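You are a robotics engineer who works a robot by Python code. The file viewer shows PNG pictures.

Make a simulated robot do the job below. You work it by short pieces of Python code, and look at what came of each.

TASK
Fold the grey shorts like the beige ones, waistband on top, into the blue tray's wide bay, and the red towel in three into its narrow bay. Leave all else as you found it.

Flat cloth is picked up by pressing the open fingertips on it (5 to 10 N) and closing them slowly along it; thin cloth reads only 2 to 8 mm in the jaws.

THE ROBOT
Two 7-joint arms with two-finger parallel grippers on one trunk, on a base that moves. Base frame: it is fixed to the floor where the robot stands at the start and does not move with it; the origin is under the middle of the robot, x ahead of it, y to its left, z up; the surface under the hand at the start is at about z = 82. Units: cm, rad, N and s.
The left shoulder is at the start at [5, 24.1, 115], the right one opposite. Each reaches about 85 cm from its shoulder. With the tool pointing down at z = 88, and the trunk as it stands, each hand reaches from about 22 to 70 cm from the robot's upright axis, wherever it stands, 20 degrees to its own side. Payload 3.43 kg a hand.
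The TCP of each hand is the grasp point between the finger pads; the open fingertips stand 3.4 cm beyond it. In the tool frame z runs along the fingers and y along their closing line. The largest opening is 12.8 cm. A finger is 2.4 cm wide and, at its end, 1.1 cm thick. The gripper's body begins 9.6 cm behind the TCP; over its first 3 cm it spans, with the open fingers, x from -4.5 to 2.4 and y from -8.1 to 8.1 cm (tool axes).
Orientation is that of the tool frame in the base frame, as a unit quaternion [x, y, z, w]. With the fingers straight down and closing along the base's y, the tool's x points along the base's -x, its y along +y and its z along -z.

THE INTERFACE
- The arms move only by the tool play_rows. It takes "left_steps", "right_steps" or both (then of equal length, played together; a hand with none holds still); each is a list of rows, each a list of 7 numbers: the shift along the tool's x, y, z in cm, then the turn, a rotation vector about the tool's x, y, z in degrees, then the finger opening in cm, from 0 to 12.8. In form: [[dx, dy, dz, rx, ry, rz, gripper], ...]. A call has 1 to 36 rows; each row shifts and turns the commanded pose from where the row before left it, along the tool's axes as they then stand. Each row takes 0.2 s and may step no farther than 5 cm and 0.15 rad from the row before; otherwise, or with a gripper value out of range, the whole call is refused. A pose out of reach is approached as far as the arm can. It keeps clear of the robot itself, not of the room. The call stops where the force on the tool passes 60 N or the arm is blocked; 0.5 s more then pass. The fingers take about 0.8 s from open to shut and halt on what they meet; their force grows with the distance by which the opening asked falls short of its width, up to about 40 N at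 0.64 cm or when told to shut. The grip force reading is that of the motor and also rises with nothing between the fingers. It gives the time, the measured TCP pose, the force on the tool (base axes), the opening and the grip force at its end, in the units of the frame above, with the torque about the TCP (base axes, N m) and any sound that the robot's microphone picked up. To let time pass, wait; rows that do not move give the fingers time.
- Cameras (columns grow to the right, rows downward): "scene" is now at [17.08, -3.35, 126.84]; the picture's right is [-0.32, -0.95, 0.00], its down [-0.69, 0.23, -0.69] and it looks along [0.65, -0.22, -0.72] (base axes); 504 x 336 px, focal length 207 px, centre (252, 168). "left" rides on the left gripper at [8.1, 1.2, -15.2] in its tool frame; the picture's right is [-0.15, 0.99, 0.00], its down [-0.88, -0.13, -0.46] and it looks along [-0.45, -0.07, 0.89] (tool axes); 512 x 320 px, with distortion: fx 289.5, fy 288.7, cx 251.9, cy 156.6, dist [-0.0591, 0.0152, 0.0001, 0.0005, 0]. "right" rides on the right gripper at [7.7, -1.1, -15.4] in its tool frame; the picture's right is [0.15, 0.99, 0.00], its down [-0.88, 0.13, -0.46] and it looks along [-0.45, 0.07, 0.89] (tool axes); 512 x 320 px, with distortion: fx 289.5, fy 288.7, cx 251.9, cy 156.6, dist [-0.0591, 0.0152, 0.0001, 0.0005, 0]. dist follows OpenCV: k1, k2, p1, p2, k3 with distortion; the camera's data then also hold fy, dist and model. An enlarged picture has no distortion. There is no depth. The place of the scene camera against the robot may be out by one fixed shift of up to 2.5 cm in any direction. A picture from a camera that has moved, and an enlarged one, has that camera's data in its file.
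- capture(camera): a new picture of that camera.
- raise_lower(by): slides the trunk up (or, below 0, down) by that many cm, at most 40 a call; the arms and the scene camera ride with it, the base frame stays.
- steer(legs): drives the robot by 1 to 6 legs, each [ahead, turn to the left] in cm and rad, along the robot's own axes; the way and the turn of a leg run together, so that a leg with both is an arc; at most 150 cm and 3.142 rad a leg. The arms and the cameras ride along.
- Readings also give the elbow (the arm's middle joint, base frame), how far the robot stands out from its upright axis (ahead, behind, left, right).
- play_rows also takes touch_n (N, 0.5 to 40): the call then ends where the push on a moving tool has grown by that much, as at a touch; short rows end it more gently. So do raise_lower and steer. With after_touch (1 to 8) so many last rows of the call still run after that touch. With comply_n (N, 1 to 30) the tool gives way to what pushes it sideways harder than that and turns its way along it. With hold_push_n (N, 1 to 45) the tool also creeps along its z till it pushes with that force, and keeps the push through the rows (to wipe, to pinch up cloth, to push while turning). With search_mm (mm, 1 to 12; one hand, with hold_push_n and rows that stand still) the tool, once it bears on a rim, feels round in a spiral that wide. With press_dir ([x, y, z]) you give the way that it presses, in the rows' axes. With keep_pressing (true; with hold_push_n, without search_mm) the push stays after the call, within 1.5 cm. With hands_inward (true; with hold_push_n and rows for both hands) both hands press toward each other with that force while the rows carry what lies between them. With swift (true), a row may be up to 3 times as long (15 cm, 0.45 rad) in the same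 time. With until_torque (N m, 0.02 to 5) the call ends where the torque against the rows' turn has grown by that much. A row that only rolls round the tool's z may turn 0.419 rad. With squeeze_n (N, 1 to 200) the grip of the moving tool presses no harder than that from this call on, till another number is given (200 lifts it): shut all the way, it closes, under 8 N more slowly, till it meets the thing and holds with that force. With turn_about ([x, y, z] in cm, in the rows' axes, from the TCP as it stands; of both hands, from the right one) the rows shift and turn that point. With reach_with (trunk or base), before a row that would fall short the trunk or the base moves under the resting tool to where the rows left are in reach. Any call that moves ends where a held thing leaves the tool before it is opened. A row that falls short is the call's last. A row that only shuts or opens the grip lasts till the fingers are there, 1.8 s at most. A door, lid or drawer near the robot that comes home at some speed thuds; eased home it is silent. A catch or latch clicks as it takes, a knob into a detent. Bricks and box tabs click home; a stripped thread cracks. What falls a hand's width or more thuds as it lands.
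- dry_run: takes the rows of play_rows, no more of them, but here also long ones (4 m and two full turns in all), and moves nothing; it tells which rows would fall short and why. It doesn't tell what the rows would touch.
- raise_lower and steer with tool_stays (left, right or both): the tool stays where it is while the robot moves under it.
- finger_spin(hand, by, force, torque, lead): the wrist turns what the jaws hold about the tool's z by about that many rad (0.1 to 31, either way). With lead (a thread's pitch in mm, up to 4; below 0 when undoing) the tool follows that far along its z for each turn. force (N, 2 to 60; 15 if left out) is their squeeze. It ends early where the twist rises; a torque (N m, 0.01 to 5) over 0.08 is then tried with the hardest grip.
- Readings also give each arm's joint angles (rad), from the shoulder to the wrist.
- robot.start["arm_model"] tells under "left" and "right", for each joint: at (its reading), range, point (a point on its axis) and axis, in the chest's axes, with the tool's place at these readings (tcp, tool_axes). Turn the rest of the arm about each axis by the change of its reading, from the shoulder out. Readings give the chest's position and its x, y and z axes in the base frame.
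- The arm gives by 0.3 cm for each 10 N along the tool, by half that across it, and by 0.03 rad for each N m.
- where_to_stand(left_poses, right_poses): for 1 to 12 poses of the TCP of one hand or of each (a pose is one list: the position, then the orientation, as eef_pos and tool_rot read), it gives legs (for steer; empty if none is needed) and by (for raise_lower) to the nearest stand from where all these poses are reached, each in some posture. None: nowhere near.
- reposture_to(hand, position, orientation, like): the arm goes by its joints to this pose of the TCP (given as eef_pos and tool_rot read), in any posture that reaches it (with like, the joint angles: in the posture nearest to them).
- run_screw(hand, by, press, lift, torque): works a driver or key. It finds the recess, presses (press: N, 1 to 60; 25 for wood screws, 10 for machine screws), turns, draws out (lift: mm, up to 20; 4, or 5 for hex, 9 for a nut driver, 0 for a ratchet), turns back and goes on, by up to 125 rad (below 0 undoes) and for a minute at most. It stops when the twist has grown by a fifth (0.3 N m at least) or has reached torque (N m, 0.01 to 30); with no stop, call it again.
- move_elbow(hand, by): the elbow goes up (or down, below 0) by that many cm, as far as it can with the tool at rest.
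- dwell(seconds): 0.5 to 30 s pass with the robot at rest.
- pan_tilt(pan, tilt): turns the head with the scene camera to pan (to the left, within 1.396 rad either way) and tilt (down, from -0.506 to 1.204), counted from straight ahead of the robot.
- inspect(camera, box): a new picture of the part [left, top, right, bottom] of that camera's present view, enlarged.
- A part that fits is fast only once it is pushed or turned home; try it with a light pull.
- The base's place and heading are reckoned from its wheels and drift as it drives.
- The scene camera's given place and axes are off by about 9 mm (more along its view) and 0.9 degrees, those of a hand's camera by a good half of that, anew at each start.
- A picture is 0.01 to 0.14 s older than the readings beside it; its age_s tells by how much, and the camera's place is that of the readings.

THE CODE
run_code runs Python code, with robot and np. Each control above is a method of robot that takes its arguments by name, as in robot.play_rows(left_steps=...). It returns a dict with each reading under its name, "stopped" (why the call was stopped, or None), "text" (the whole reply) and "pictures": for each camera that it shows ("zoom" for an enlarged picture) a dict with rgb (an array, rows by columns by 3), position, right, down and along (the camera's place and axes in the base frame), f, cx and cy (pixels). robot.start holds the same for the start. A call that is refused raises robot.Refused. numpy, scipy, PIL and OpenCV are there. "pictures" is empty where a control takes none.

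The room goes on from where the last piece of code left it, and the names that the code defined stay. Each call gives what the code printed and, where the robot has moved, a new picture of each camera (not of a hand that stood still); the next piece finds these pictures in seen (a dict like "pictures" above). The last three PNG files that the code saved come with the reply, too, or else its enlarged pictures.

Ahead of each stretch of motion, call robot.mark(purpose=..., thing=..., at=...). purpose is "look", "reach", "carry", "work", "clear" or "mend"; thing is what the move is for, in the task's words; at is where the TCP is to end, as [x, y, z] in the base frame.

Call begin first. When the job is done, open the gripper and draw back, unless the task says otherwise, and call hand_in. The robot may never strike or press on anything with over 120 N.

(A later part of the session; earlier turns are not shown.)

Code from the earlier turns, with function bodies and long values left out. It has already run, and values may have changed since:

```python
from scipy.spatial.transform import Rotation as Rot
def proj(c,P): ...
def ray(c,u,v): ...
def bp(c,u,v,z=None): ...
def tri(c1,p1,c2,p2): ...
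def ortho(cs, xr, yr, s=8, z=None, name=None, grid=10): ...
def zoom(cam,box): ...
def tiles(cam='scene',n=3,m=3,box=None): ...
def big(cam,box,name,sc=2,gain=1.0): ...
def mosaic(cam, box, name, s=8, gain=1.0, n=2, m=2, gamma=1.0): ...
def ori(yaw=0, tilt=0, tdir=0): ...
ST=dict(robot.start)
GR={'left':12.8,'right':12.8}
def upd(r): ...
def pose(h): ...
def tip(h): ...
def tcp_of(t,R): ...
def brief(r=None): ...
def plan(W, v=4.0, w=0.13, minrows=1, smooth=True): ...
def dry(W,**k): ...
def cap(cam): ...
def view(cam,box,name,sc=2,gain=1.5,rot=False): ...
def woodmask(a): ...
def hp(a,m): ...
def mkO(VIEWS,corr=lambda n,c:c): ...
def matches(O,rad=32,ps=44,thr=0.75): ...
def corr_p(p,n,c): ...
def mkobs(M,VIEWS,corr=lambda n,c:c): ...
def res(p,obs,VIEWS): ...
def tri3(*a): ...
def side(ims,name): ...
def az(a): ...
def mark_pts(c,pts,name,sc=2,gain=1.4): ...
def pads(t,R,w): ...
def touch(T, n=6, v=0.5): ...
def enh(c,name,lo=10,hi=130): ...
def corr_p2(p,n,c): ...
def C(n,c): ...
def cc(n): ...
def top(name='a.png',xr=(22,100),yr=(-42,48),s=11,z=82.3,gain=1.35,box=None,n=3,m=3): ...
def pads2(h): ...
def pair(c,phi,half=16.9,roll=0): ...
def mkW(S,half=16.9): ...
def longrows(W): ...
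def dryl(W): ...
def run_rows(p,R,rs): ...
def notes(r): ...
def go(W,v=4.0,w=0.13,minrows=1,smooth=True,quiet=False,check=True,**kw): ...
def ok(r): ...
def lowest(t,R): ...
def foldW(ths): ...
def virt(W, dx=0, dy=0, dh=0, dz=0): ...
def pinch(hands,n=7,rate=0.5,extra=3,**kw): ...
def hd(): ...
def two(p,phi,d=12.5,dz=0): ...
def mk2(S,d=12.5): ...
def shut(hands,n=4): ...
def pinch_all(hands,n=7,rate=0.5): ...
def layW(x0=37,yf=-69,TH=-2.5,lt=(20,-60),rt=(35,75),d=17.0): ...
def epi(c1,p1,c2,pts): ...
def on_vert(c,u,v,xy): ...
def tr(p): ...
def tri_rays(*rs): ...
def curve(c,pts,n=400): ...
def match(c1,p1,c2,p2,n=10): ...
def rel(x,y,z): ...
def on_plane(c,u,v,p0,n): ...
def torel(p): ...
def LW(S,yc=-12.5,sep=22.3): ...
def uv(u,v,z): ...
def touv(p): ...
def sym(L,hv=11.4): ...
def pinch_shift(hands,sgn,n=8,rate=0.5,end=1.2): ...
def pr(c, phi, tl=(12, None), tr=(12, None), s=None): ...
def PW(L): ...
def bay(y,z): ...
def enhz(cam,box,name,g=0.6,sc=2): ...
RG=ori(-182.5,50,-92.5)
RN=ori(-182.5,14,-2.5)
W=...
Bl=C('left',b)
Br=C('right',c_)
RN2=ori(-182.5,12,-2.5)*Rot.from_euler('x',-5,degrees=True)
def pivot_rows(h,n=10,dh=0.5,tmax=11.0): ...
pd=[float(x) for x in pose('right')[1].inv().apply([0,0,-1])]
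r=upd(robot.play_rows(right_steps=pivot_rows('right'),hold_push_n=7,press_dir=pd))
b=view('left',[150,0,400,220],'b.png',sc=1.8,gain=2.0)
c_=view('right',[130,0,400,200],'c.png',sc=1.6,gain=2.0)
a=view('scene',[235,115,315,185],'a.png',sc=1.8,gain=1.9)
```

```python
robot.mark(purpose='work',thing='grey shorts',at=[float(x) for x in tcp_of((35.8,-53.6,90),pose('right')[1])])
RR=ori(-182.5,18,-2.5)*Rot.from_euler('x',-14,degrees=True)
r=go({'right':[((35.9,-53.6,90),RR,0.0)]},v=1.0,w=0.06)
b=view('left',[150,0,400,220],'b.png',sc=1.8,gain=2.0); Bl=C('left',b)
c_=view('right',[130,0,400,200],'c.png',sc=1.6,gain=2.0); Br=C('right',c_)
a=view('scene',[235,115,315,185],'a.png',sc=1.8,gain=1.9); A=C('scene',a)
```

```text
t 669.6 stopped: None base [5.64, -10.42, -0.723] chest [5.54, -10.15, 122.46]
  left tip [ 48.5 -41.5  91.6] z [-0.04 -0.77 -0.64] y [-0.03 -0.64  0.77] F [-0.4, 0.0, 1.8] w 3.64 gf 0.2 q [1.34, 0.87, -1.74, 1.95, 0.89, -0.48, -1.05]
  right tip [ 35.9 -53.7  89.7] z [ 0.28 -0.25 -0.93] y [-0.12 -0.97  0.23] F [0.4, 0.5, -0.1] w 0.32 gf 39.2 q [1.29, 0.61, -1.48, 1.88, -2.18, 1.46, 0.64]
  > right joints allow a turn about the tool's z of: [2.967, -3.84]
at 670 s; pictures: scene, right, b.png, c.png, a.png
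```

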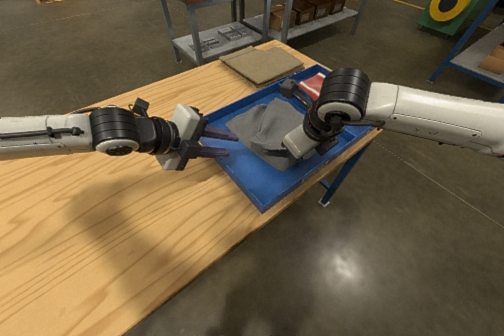

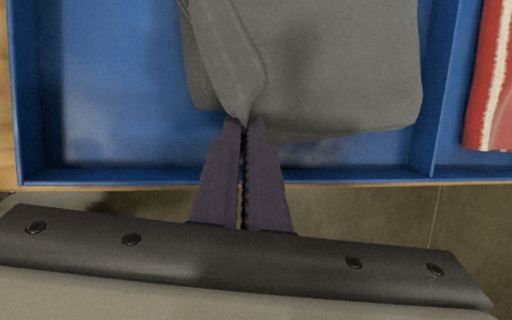

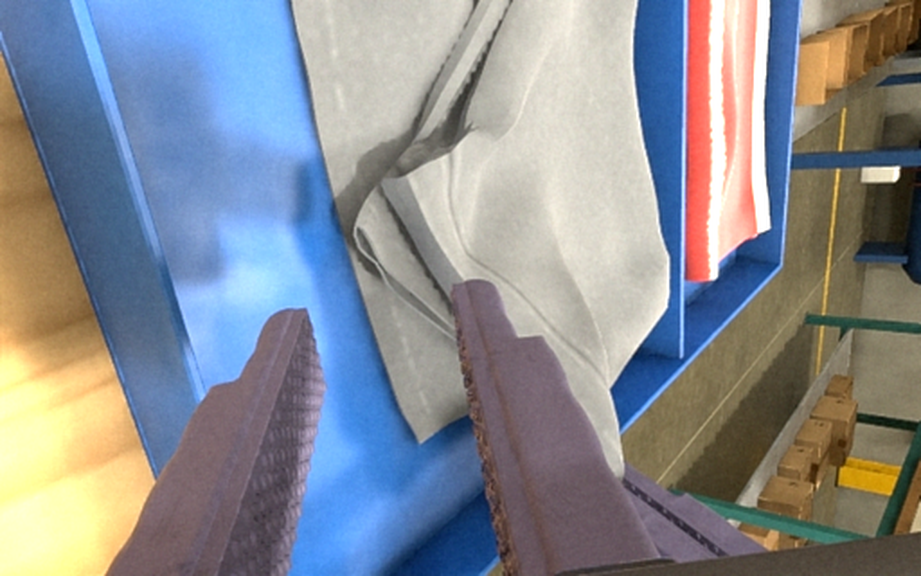

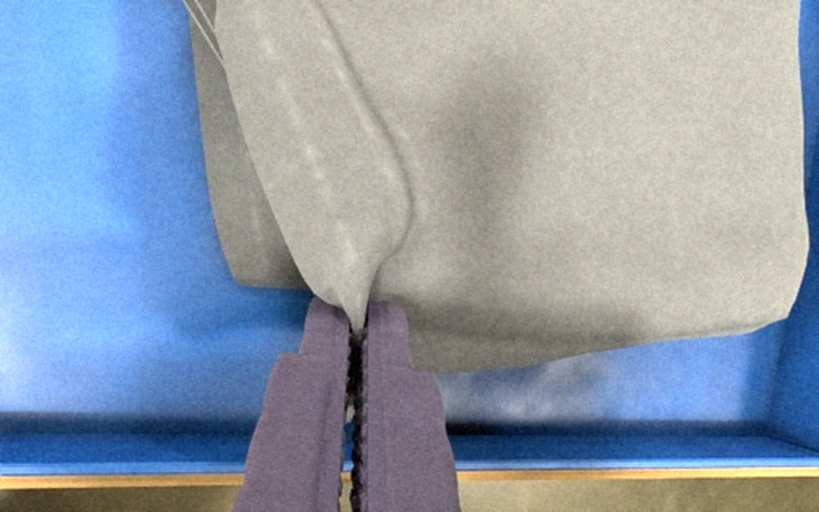

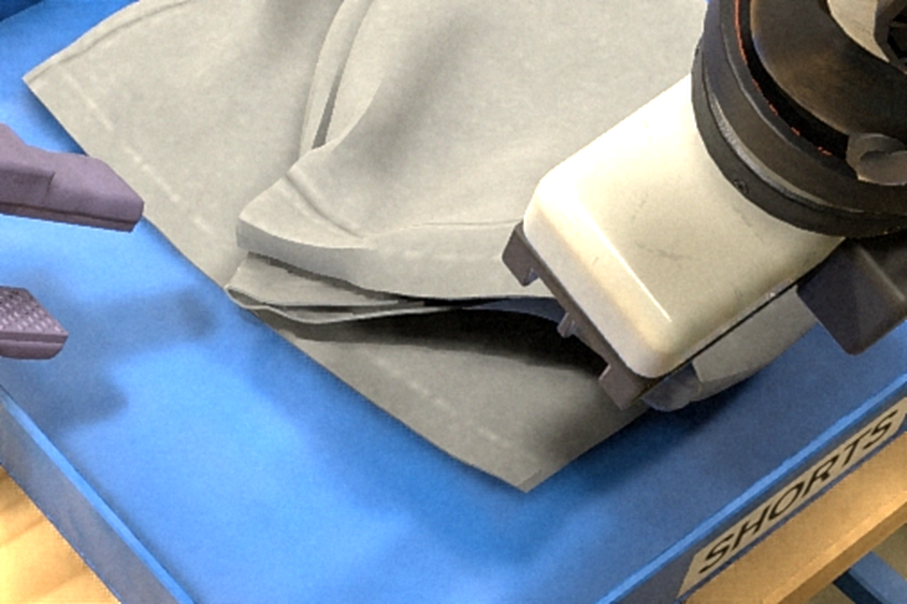

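```python
print('WB corner',tri3((A,(227,288)),(Bl,(355,229))),'WA corner',tri3((A,(238,220)),(Bl,(408,176))),tri3((A,(238,248)),(Bl,(380,182))))
for e in match(Bl,[(356,230),(357,245),(378,268),(388,290),(415,310),(452,338)],A,[(227,289),(243,305),(275,312),(305,323),(370,317),(420,309),(470,303),(555,300)],7): print('WB low',e)
for e in match(Bl,[(382,184),(395,215),(425,265),(455,305)],A,[(240,250),(300,268),(360,288),(420,297),(555,298)],5): print('WA',e)
print('hem in',tri3((A,(527,491)),(Bl,(419,442)),(Br,(234,283))),'hem out',bp(A,23,79,83).round(1))
```

```text
WB corner (array([ 49.2, -48.6,  84.4]), [0.12, 0.12]) WA corner (array([ 50.5, -50.4,  85.8]), [0.05, 0.05]) (array([ 50.4, -50.3,  84.5]), [0.01, 0.01])
WB low (array([ 48.9, -49. ,  84. ]), 0.0)
WB low (array([ 48.2, -48.6,  84.6]), 0.03)
WB low (array([ 47.7, -47.9,  85.8]), 0.0)
WB low (array([ 47.2, -47.4,  86.7]), 0.0)
WB low (array([ 45.4, -49.9,  85.3]), 0.0)
WB low (array([ 44.6, -50.3,  85.8]), 0.0)
WB low (array([ 43.8, -50.7,  86.3]), 0.0)
WA (array([ 48.8, -55.7,  79.5]), 0.0)
WA (array([ 49.4, -49.4,  85.8]), 0.04)
WA (array([ 48.5, -48.6,  87.1]), 0.03)
WA (array([ 47.7, -47.9,  88.3]), 0.0)
WA (array([ 44.8, -51.8,  86. ]), 0.0)
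hem in (array([ 37.2, -51.3,  82.6]), [0.33, 0.18, 0.34]) hem out [ 63.6 -50.5  83. ]
at 670 s; pictures: none, as the robot has not moved
```

```python
RR=ori(-182.5,20,-2.5)*Rot.from_euler('x',-20,degrees=True)
r=go({'right':[((37.0,-55.6,94.8),RR,0.0)]},v=1.0,w=0.06)
b=view('left',[190,10,400,170],'b.png',sc=1.8,gain=2.0); Bl=C('left',b)
c_=view('right',[60,0,330,200],'c.png',sc=1.6,gain=2.0); Br=C('right',c_)
a=view('scene',[235,115,305,175],'a.png',sc=1.8,gain=1.9); A=C('scene',a)
```

```text
t 671.2 stopped: None base [5.64, -10.42, -0.723] chest [5.53, -10.16, 122.46]
  left tip [ 48.4 -41.5  91.6] z [-0.04 -0.77 -0.64] y [-0.03 -0.64  0.77] F [-0.4, -0.1, 1.8] w 3.64 gf 0.1 q [1.34, 0.87, -1.74, 1.95, 0.89, -0.48, -1.05]
  right tip [ 36.9 -55.6  94.8] z [ 0.31 -0.36 -0.88] y [-0.16 -0.93  0.33] F [-1.5, -1.1, -0.2] w 0.32 gf 40.3 q [1.37, 0.6, -1.46, 1.92, -2.22, 1.56, 0.68]
  > right joints allow a turn about the tool's z of: [2.793, -4.014]
at 671 s; pictures: scene, right, b.png, c.png, a.png
```

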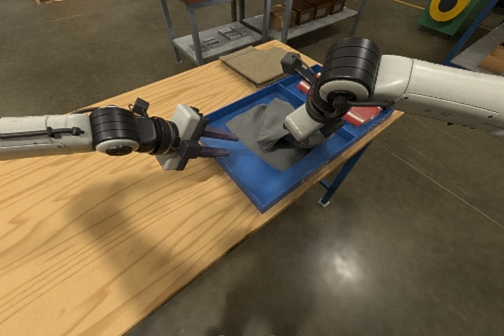

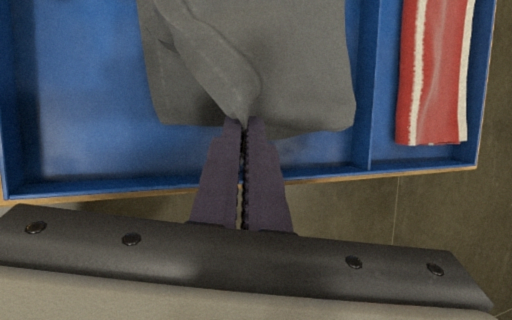

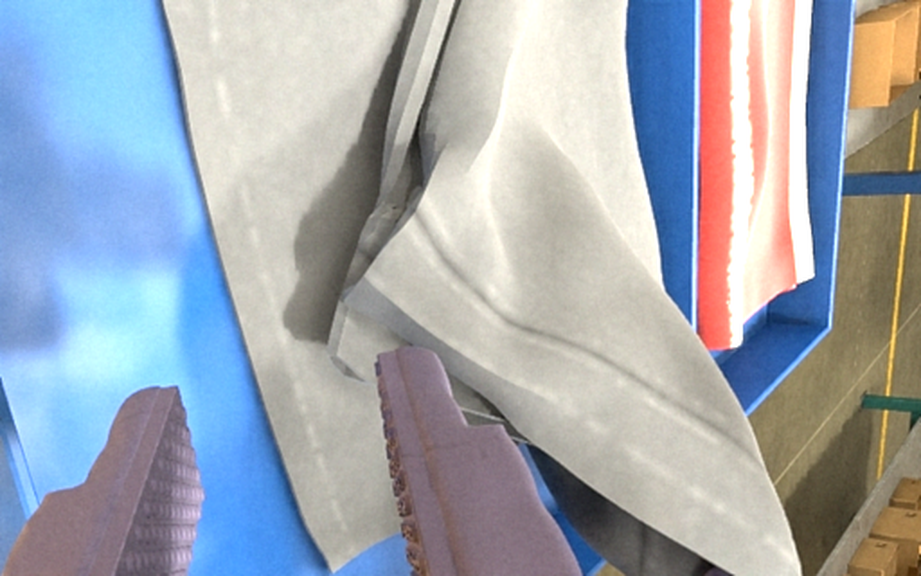

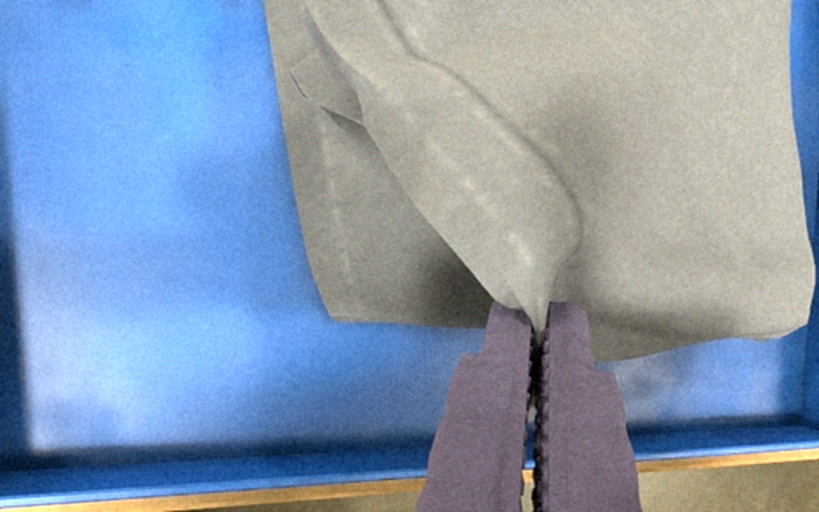

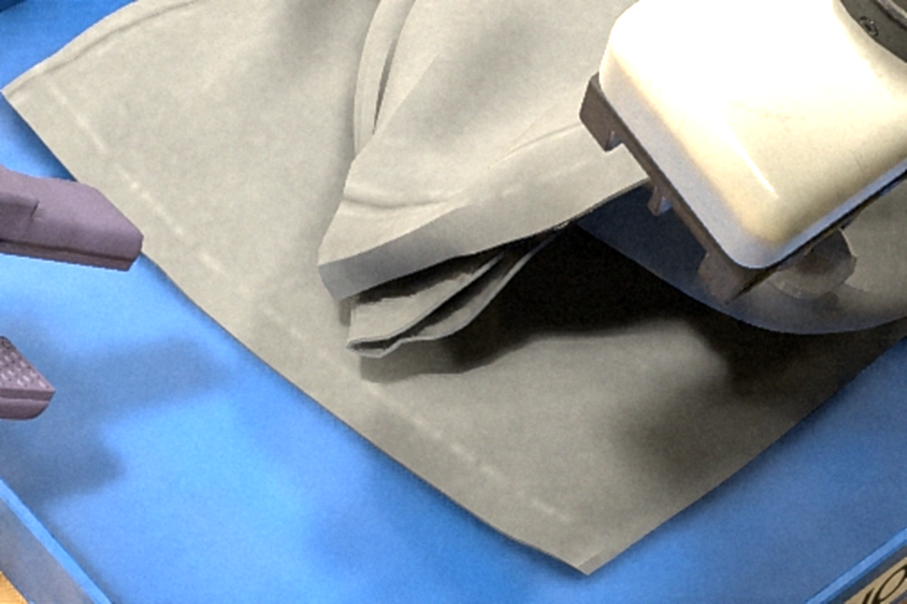

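```python
import inspect as _i
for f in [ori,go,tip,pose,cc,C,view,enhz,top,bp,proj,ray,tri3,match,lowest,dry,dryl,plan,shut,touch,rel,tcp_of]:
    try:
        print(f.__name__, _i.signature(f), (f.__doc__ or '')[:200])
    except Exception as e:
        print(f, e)
print(brief())
print(tip('left'),tip('right'),GR)
```

```text
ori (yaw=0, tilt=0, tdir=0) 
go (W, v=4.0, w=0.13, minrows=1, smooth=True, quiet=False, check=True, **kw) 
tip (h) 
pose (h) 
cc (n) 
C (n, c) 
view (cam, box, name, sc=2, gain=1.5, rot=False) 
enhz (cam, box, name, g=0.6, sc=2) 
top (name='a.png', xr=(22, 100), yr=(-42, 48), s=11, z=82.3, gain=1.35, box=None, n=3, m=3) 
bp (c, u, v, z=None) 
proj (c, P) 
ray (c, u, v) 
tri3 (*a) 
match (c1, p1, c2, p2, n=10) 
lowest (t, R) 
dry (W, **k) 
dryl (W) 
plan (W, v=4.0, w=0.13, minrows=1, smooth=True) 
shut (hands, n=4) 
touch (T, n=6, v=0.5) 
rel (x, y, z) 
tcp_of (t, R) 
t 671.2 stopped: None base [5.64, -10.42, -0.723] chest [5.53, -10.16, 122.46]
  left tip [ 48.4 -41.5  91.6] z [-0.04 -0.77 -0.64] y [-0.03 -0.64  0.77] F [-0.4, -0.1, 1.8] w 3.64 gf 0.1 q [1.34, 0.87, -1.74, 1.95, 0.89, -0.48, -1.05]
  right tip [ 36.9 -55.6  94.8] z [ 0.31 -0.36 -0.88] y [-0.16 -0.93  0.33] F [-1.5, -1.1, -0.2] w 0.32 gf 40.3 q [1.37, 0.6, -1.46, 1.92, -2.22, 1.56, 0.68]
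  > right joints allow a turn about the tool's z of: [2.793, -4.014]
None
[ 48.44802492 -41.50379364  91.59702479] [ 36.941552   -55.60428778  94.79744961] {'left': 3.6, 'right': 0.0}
at 671 s; pictures: none, as the robot has not moved
```

```python
r=robot.capture(camera='scene'); 
from PIL import Image
def sv(c,name,sc=2,gain=1.4):
    im=np.clip(c['rgb'].astype(float)*gain,0,255).astype(np.uint8)
    Image.fromarray(im).resize((im.shape[1]*sc,im.shape[0]*sc),Image.BICUBIC).save(name)
cs=r['pictures']['scene']; sv(cs,'s.png')
cl=robot.capture(camera='left')['pictures']['left']; sv(cl,'l.png')
cr=robot.capture(camera='right')['pictures']['right']; sv(cr,'r.png')
print({k:v for k,v in cl.items() if k!='rgb'})
print(type(A), A.keys() if isinstance(A,dict) else A)
```

```text
{'position': array([ 57.12, -28.41, 104.51]), 'right': array([-0.1771, -0.6266,  0.7589]), 'down': array([-0.8589,  0.4749,  0.1917]), 'along': array([-0.4806, -0.6179, -0.6224]), 'f': 289.5, 'cx': 251.9, 'cy': 156.6, 'fy': 288.7, 'dist': array([-0.0591,  0.0152,  0.0001,  0.0005,  0.    ]), 'model': 'radial', 'age_s': 0.042}
<class 'dict'> dict_keys(['position', 'right', 'down', 'along', 'f', 'cx', 'cy', 'age_s', 'rgb'])
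at 671 s; pictures: s.png, l.png, r.png
```

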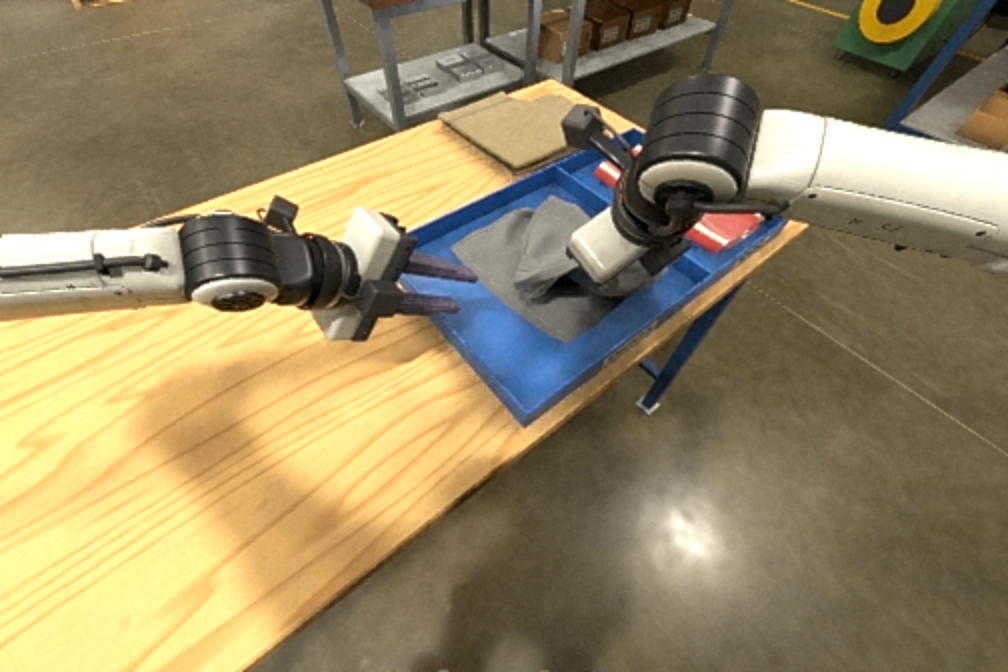

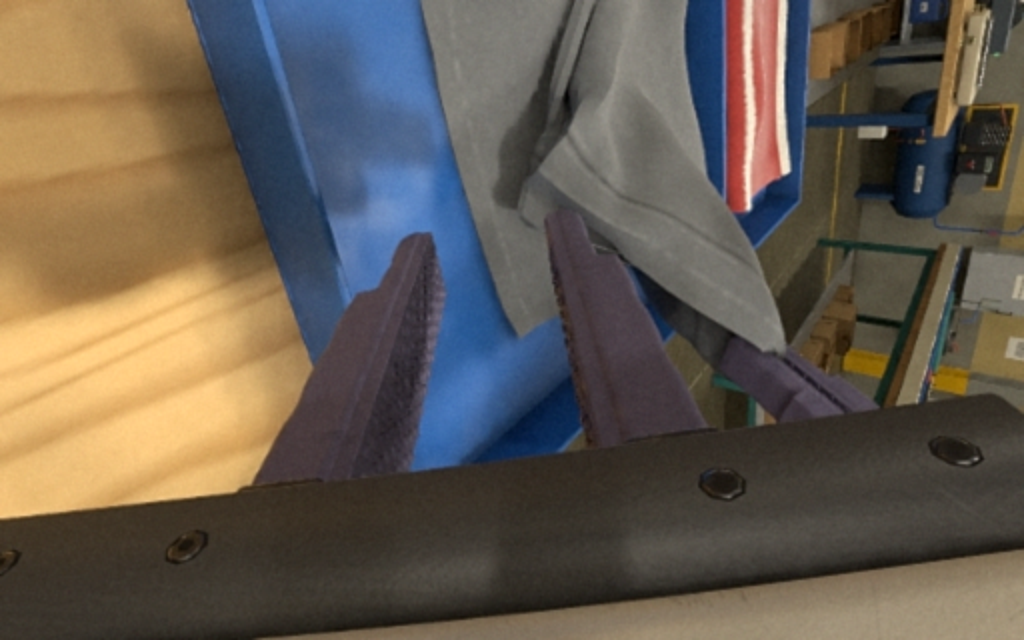

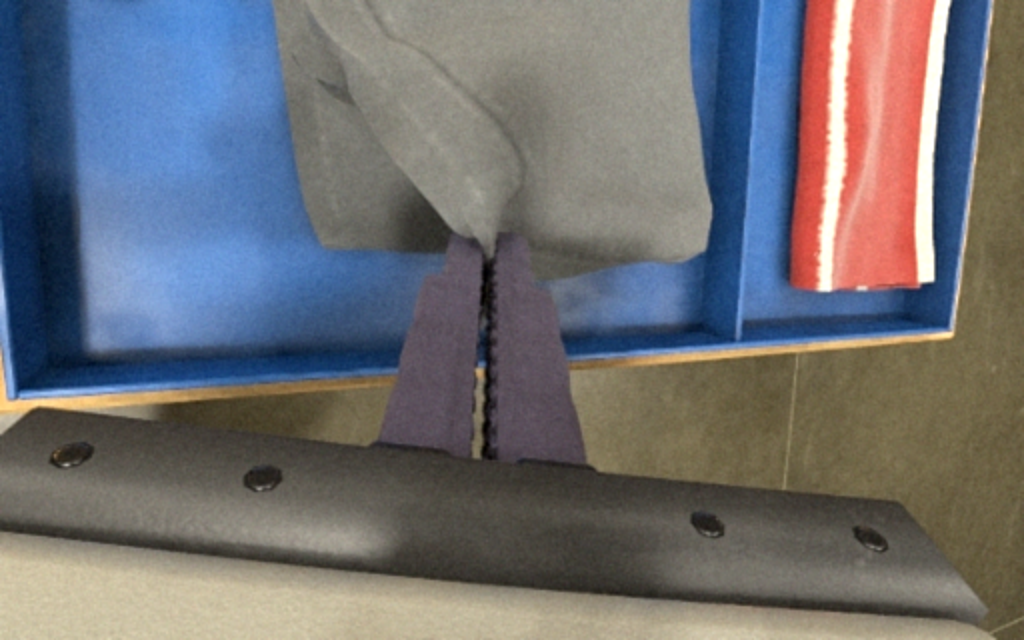

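```python
for n,c in (('a.png',A),('b.png',Bl),('c.png',Br)):
    print(c['rgb'].shape, c['position'], c['f'], c['cx'], c['cy'])
    im=c['rgb'].astype(float)
    im=np.clip((im/255)**0.8*255*1.5,0,255).astype(np.uint8)
    Image.fromarray(im).resize((im.shape[1]*2,im.shape[0]*2),Image.BICUBIC).save(n)
```

```text
(604, 907, 3) [ 18.33759079 -21.29187388 132.12641233] 2082.7799999999997 272.15999999999997 534.24
(576, 921, 3) [ 56.07500901 -28.91092891 104.37980317] 1011.7800000000001 304.92 528.12
(512, 819, 3) [ 38.51344258 -48.27134218 114.25936179] 712.8000000000001 557.12 401.92
at 671 s; pictures: a.png, b.png, c.png
```

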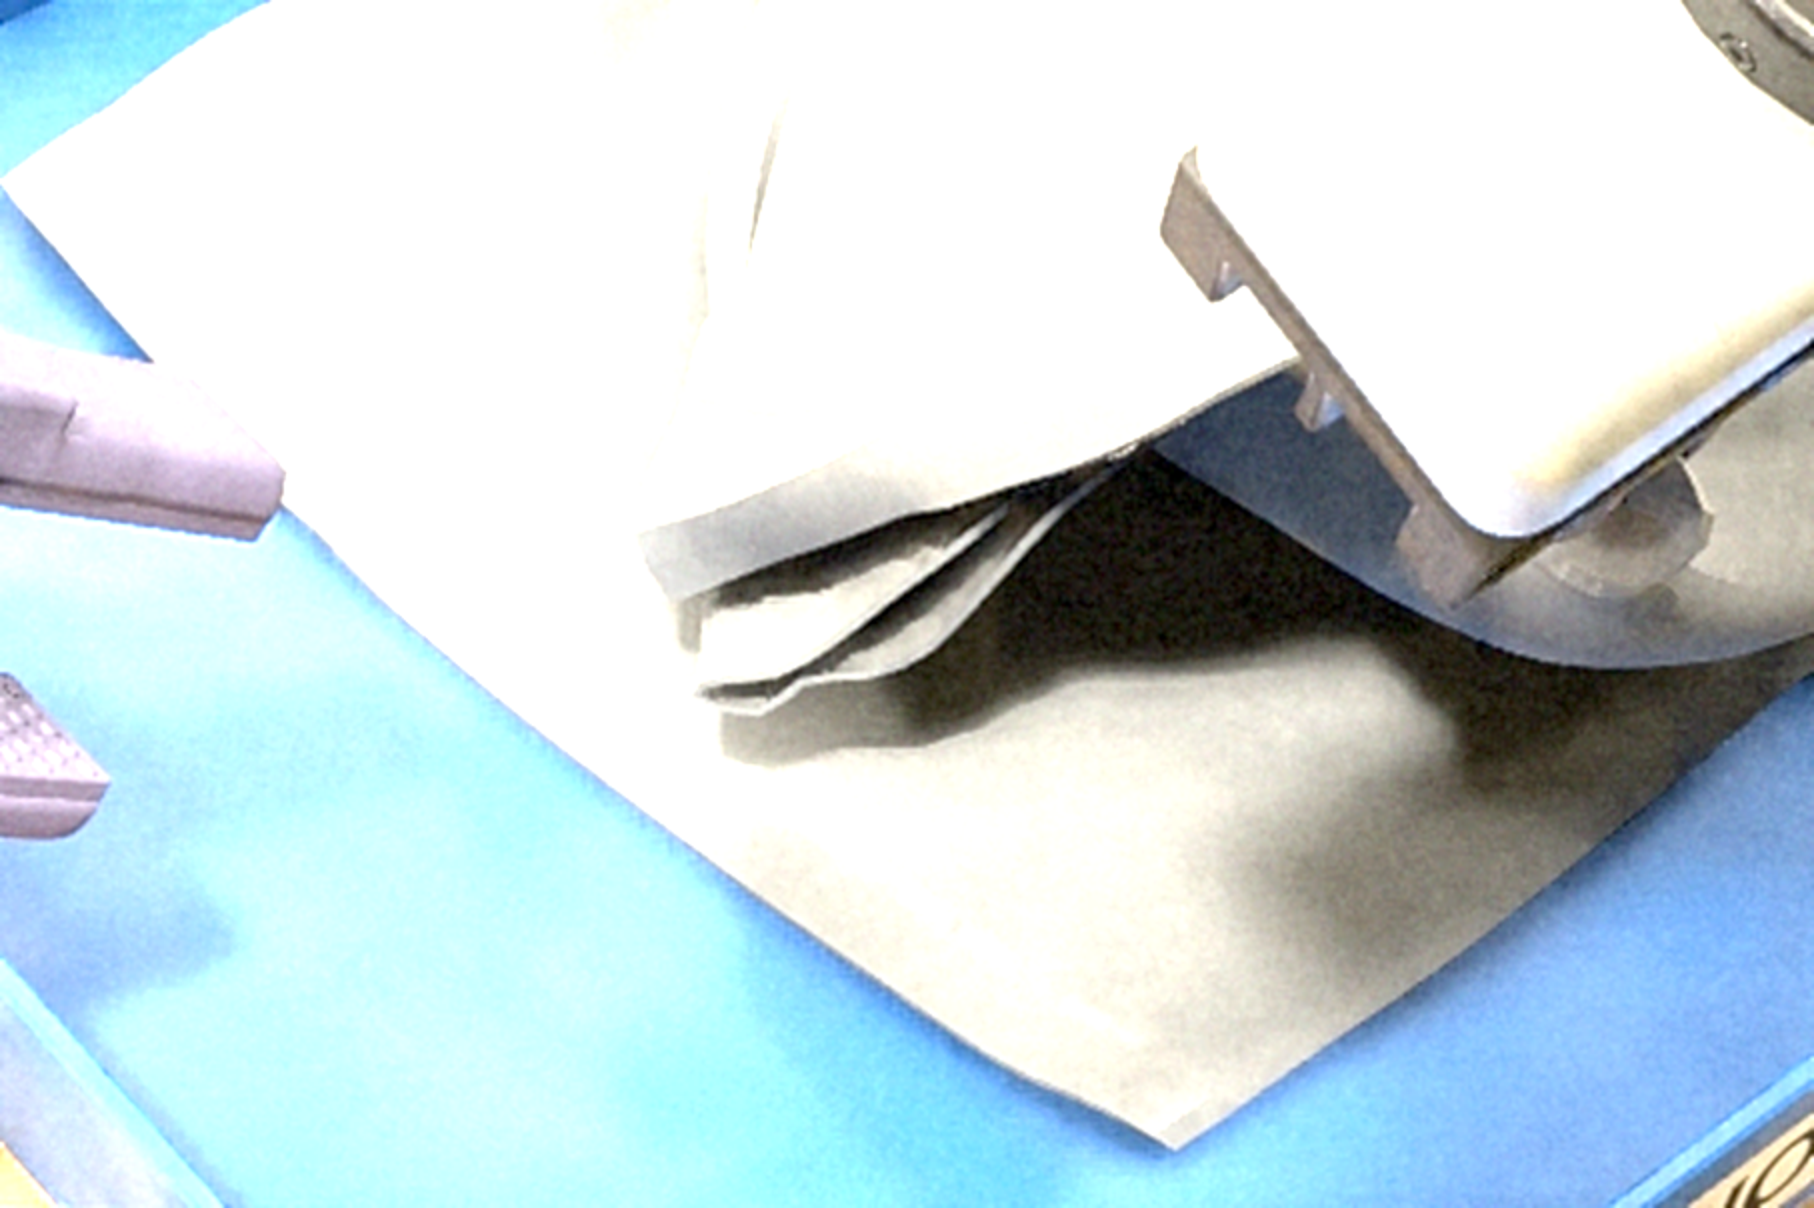

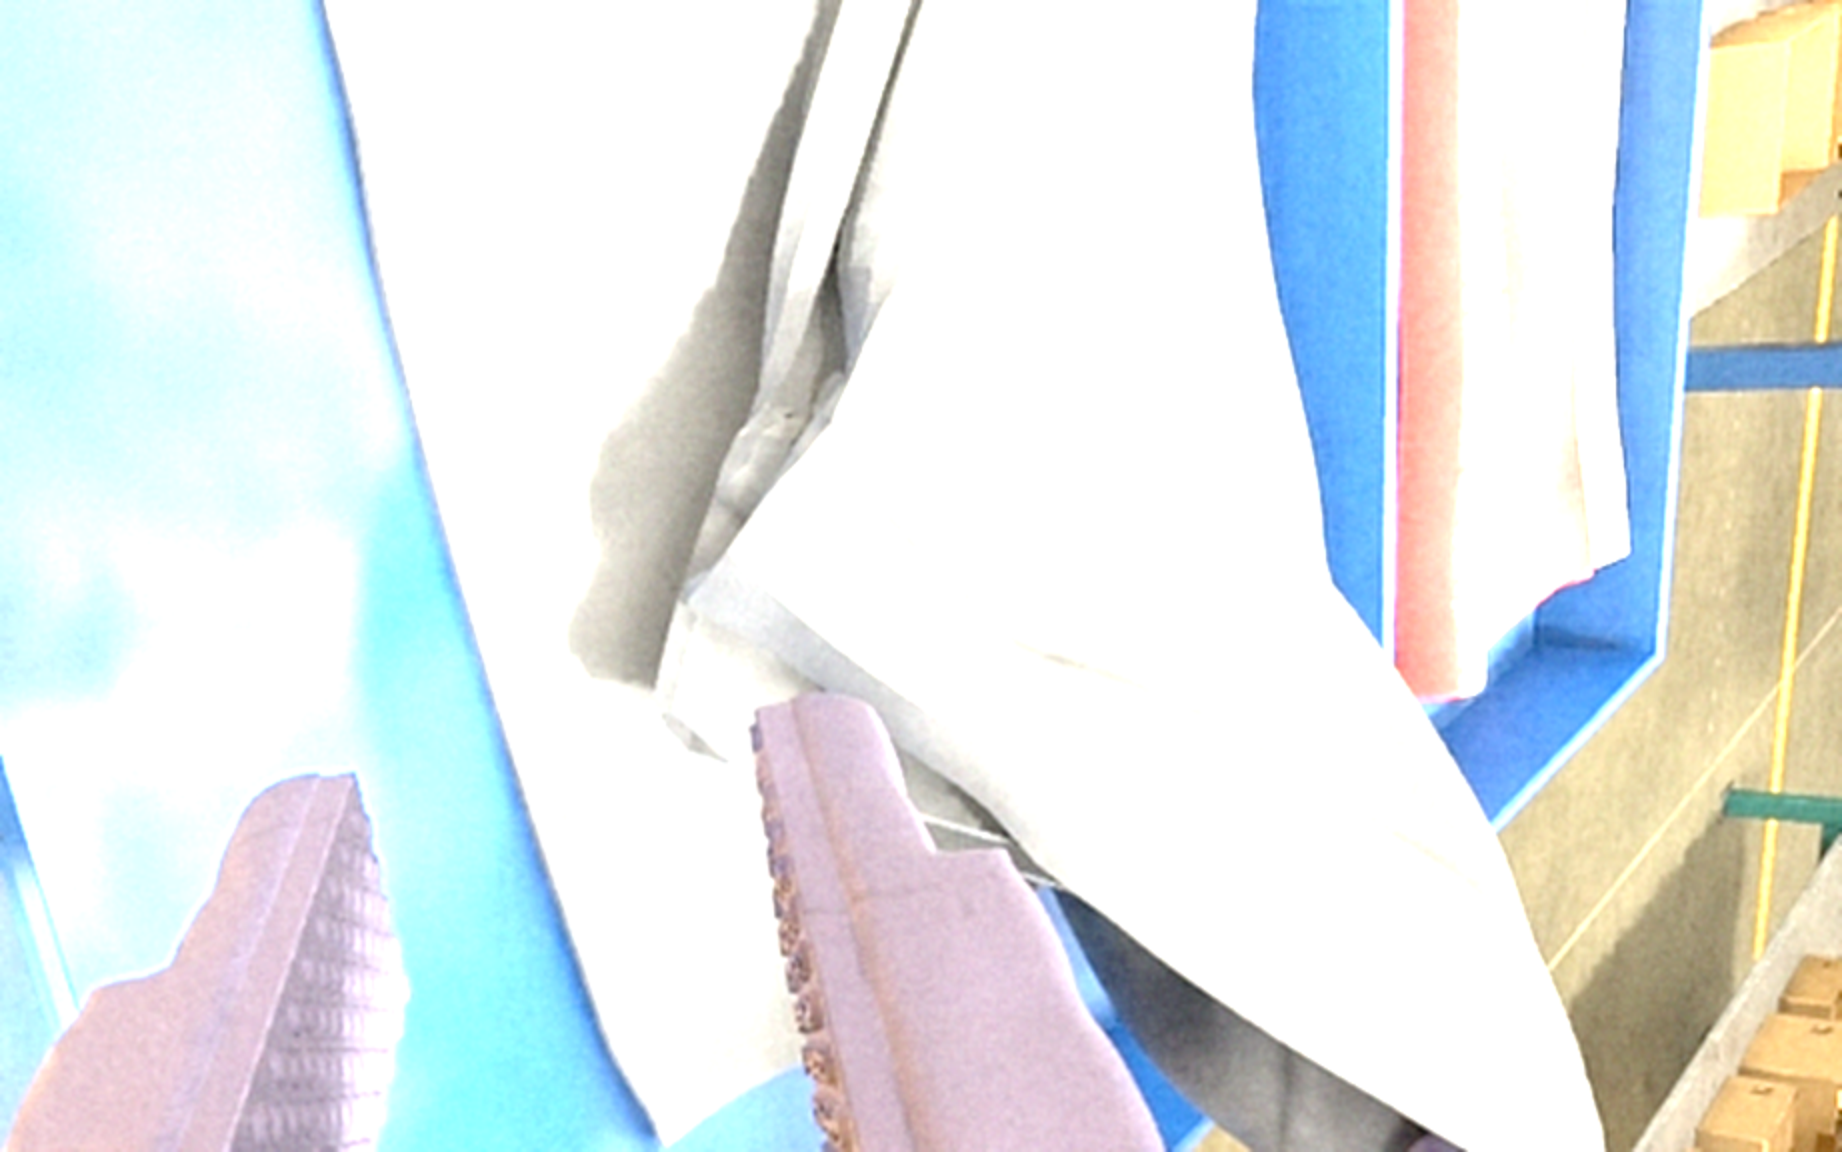

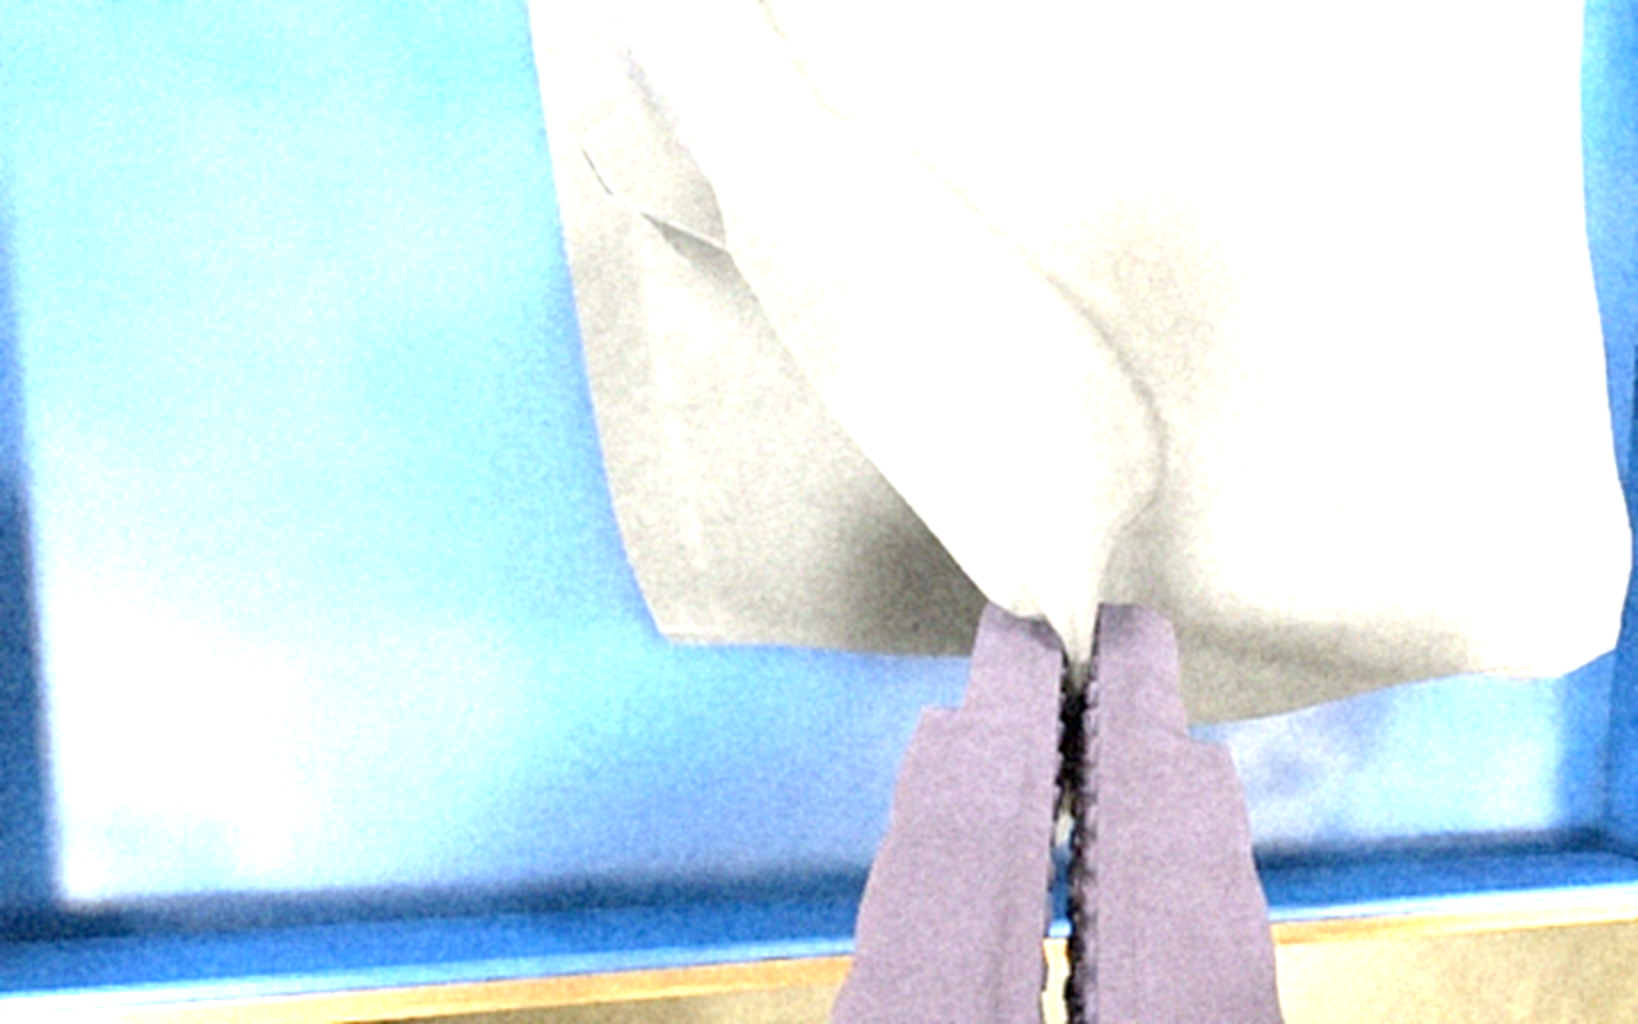

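```python
for n,c in (('a.png',A),('b.png',Bl),('c.png',Br)):
    im=c['rgb'].astype(float)
    im=np.clip(im*1.25,0,255).astype(np.uint8)
    Image.fromarray(im).resize((im.shape[1]*2,im.shape[0]*2),Image.BICUBIC).save(n)
print('WB', tri3((A,(348,347)),(Bl,(330,345)),(Br,(290,72))))
print('WB2', tri3((Bl,(330,345)),(Br,(290,72))))
print('WB3', tri3((A,(348,347)),(Bl,(330,345))))
print('WA', tri3((A,(318,266)),(Bl,(367,277))))
print('WA', tri3((A,(338,300)),(Bl,(342,299))))
print('hem', tri3((A,(588,574)),(Bl,(332,573)),(Br,(332,319))))
```

```text
WB (array([ 46.3, -50.2,  85.4]), [0.2, 0.23, 0.25])
WB2 (array([ 46.4, -50.1,  85.5]), [0.2, 0.2])
WB3 (array([ 46.4, -50.6,  85.2]), [0.06, 0.06])
WA (array([ 48.3, -51. ,  86.7]), [0.01, 0.01])
WA (array([ 47.6, -51.2,  85.5]), [0.06, 0.06])
hem (array([ 37.2, -51.3,  82.7]), [0.29, 0.1, 0.28])
at 671 s; pictures: a.png, b.png, c.png
```

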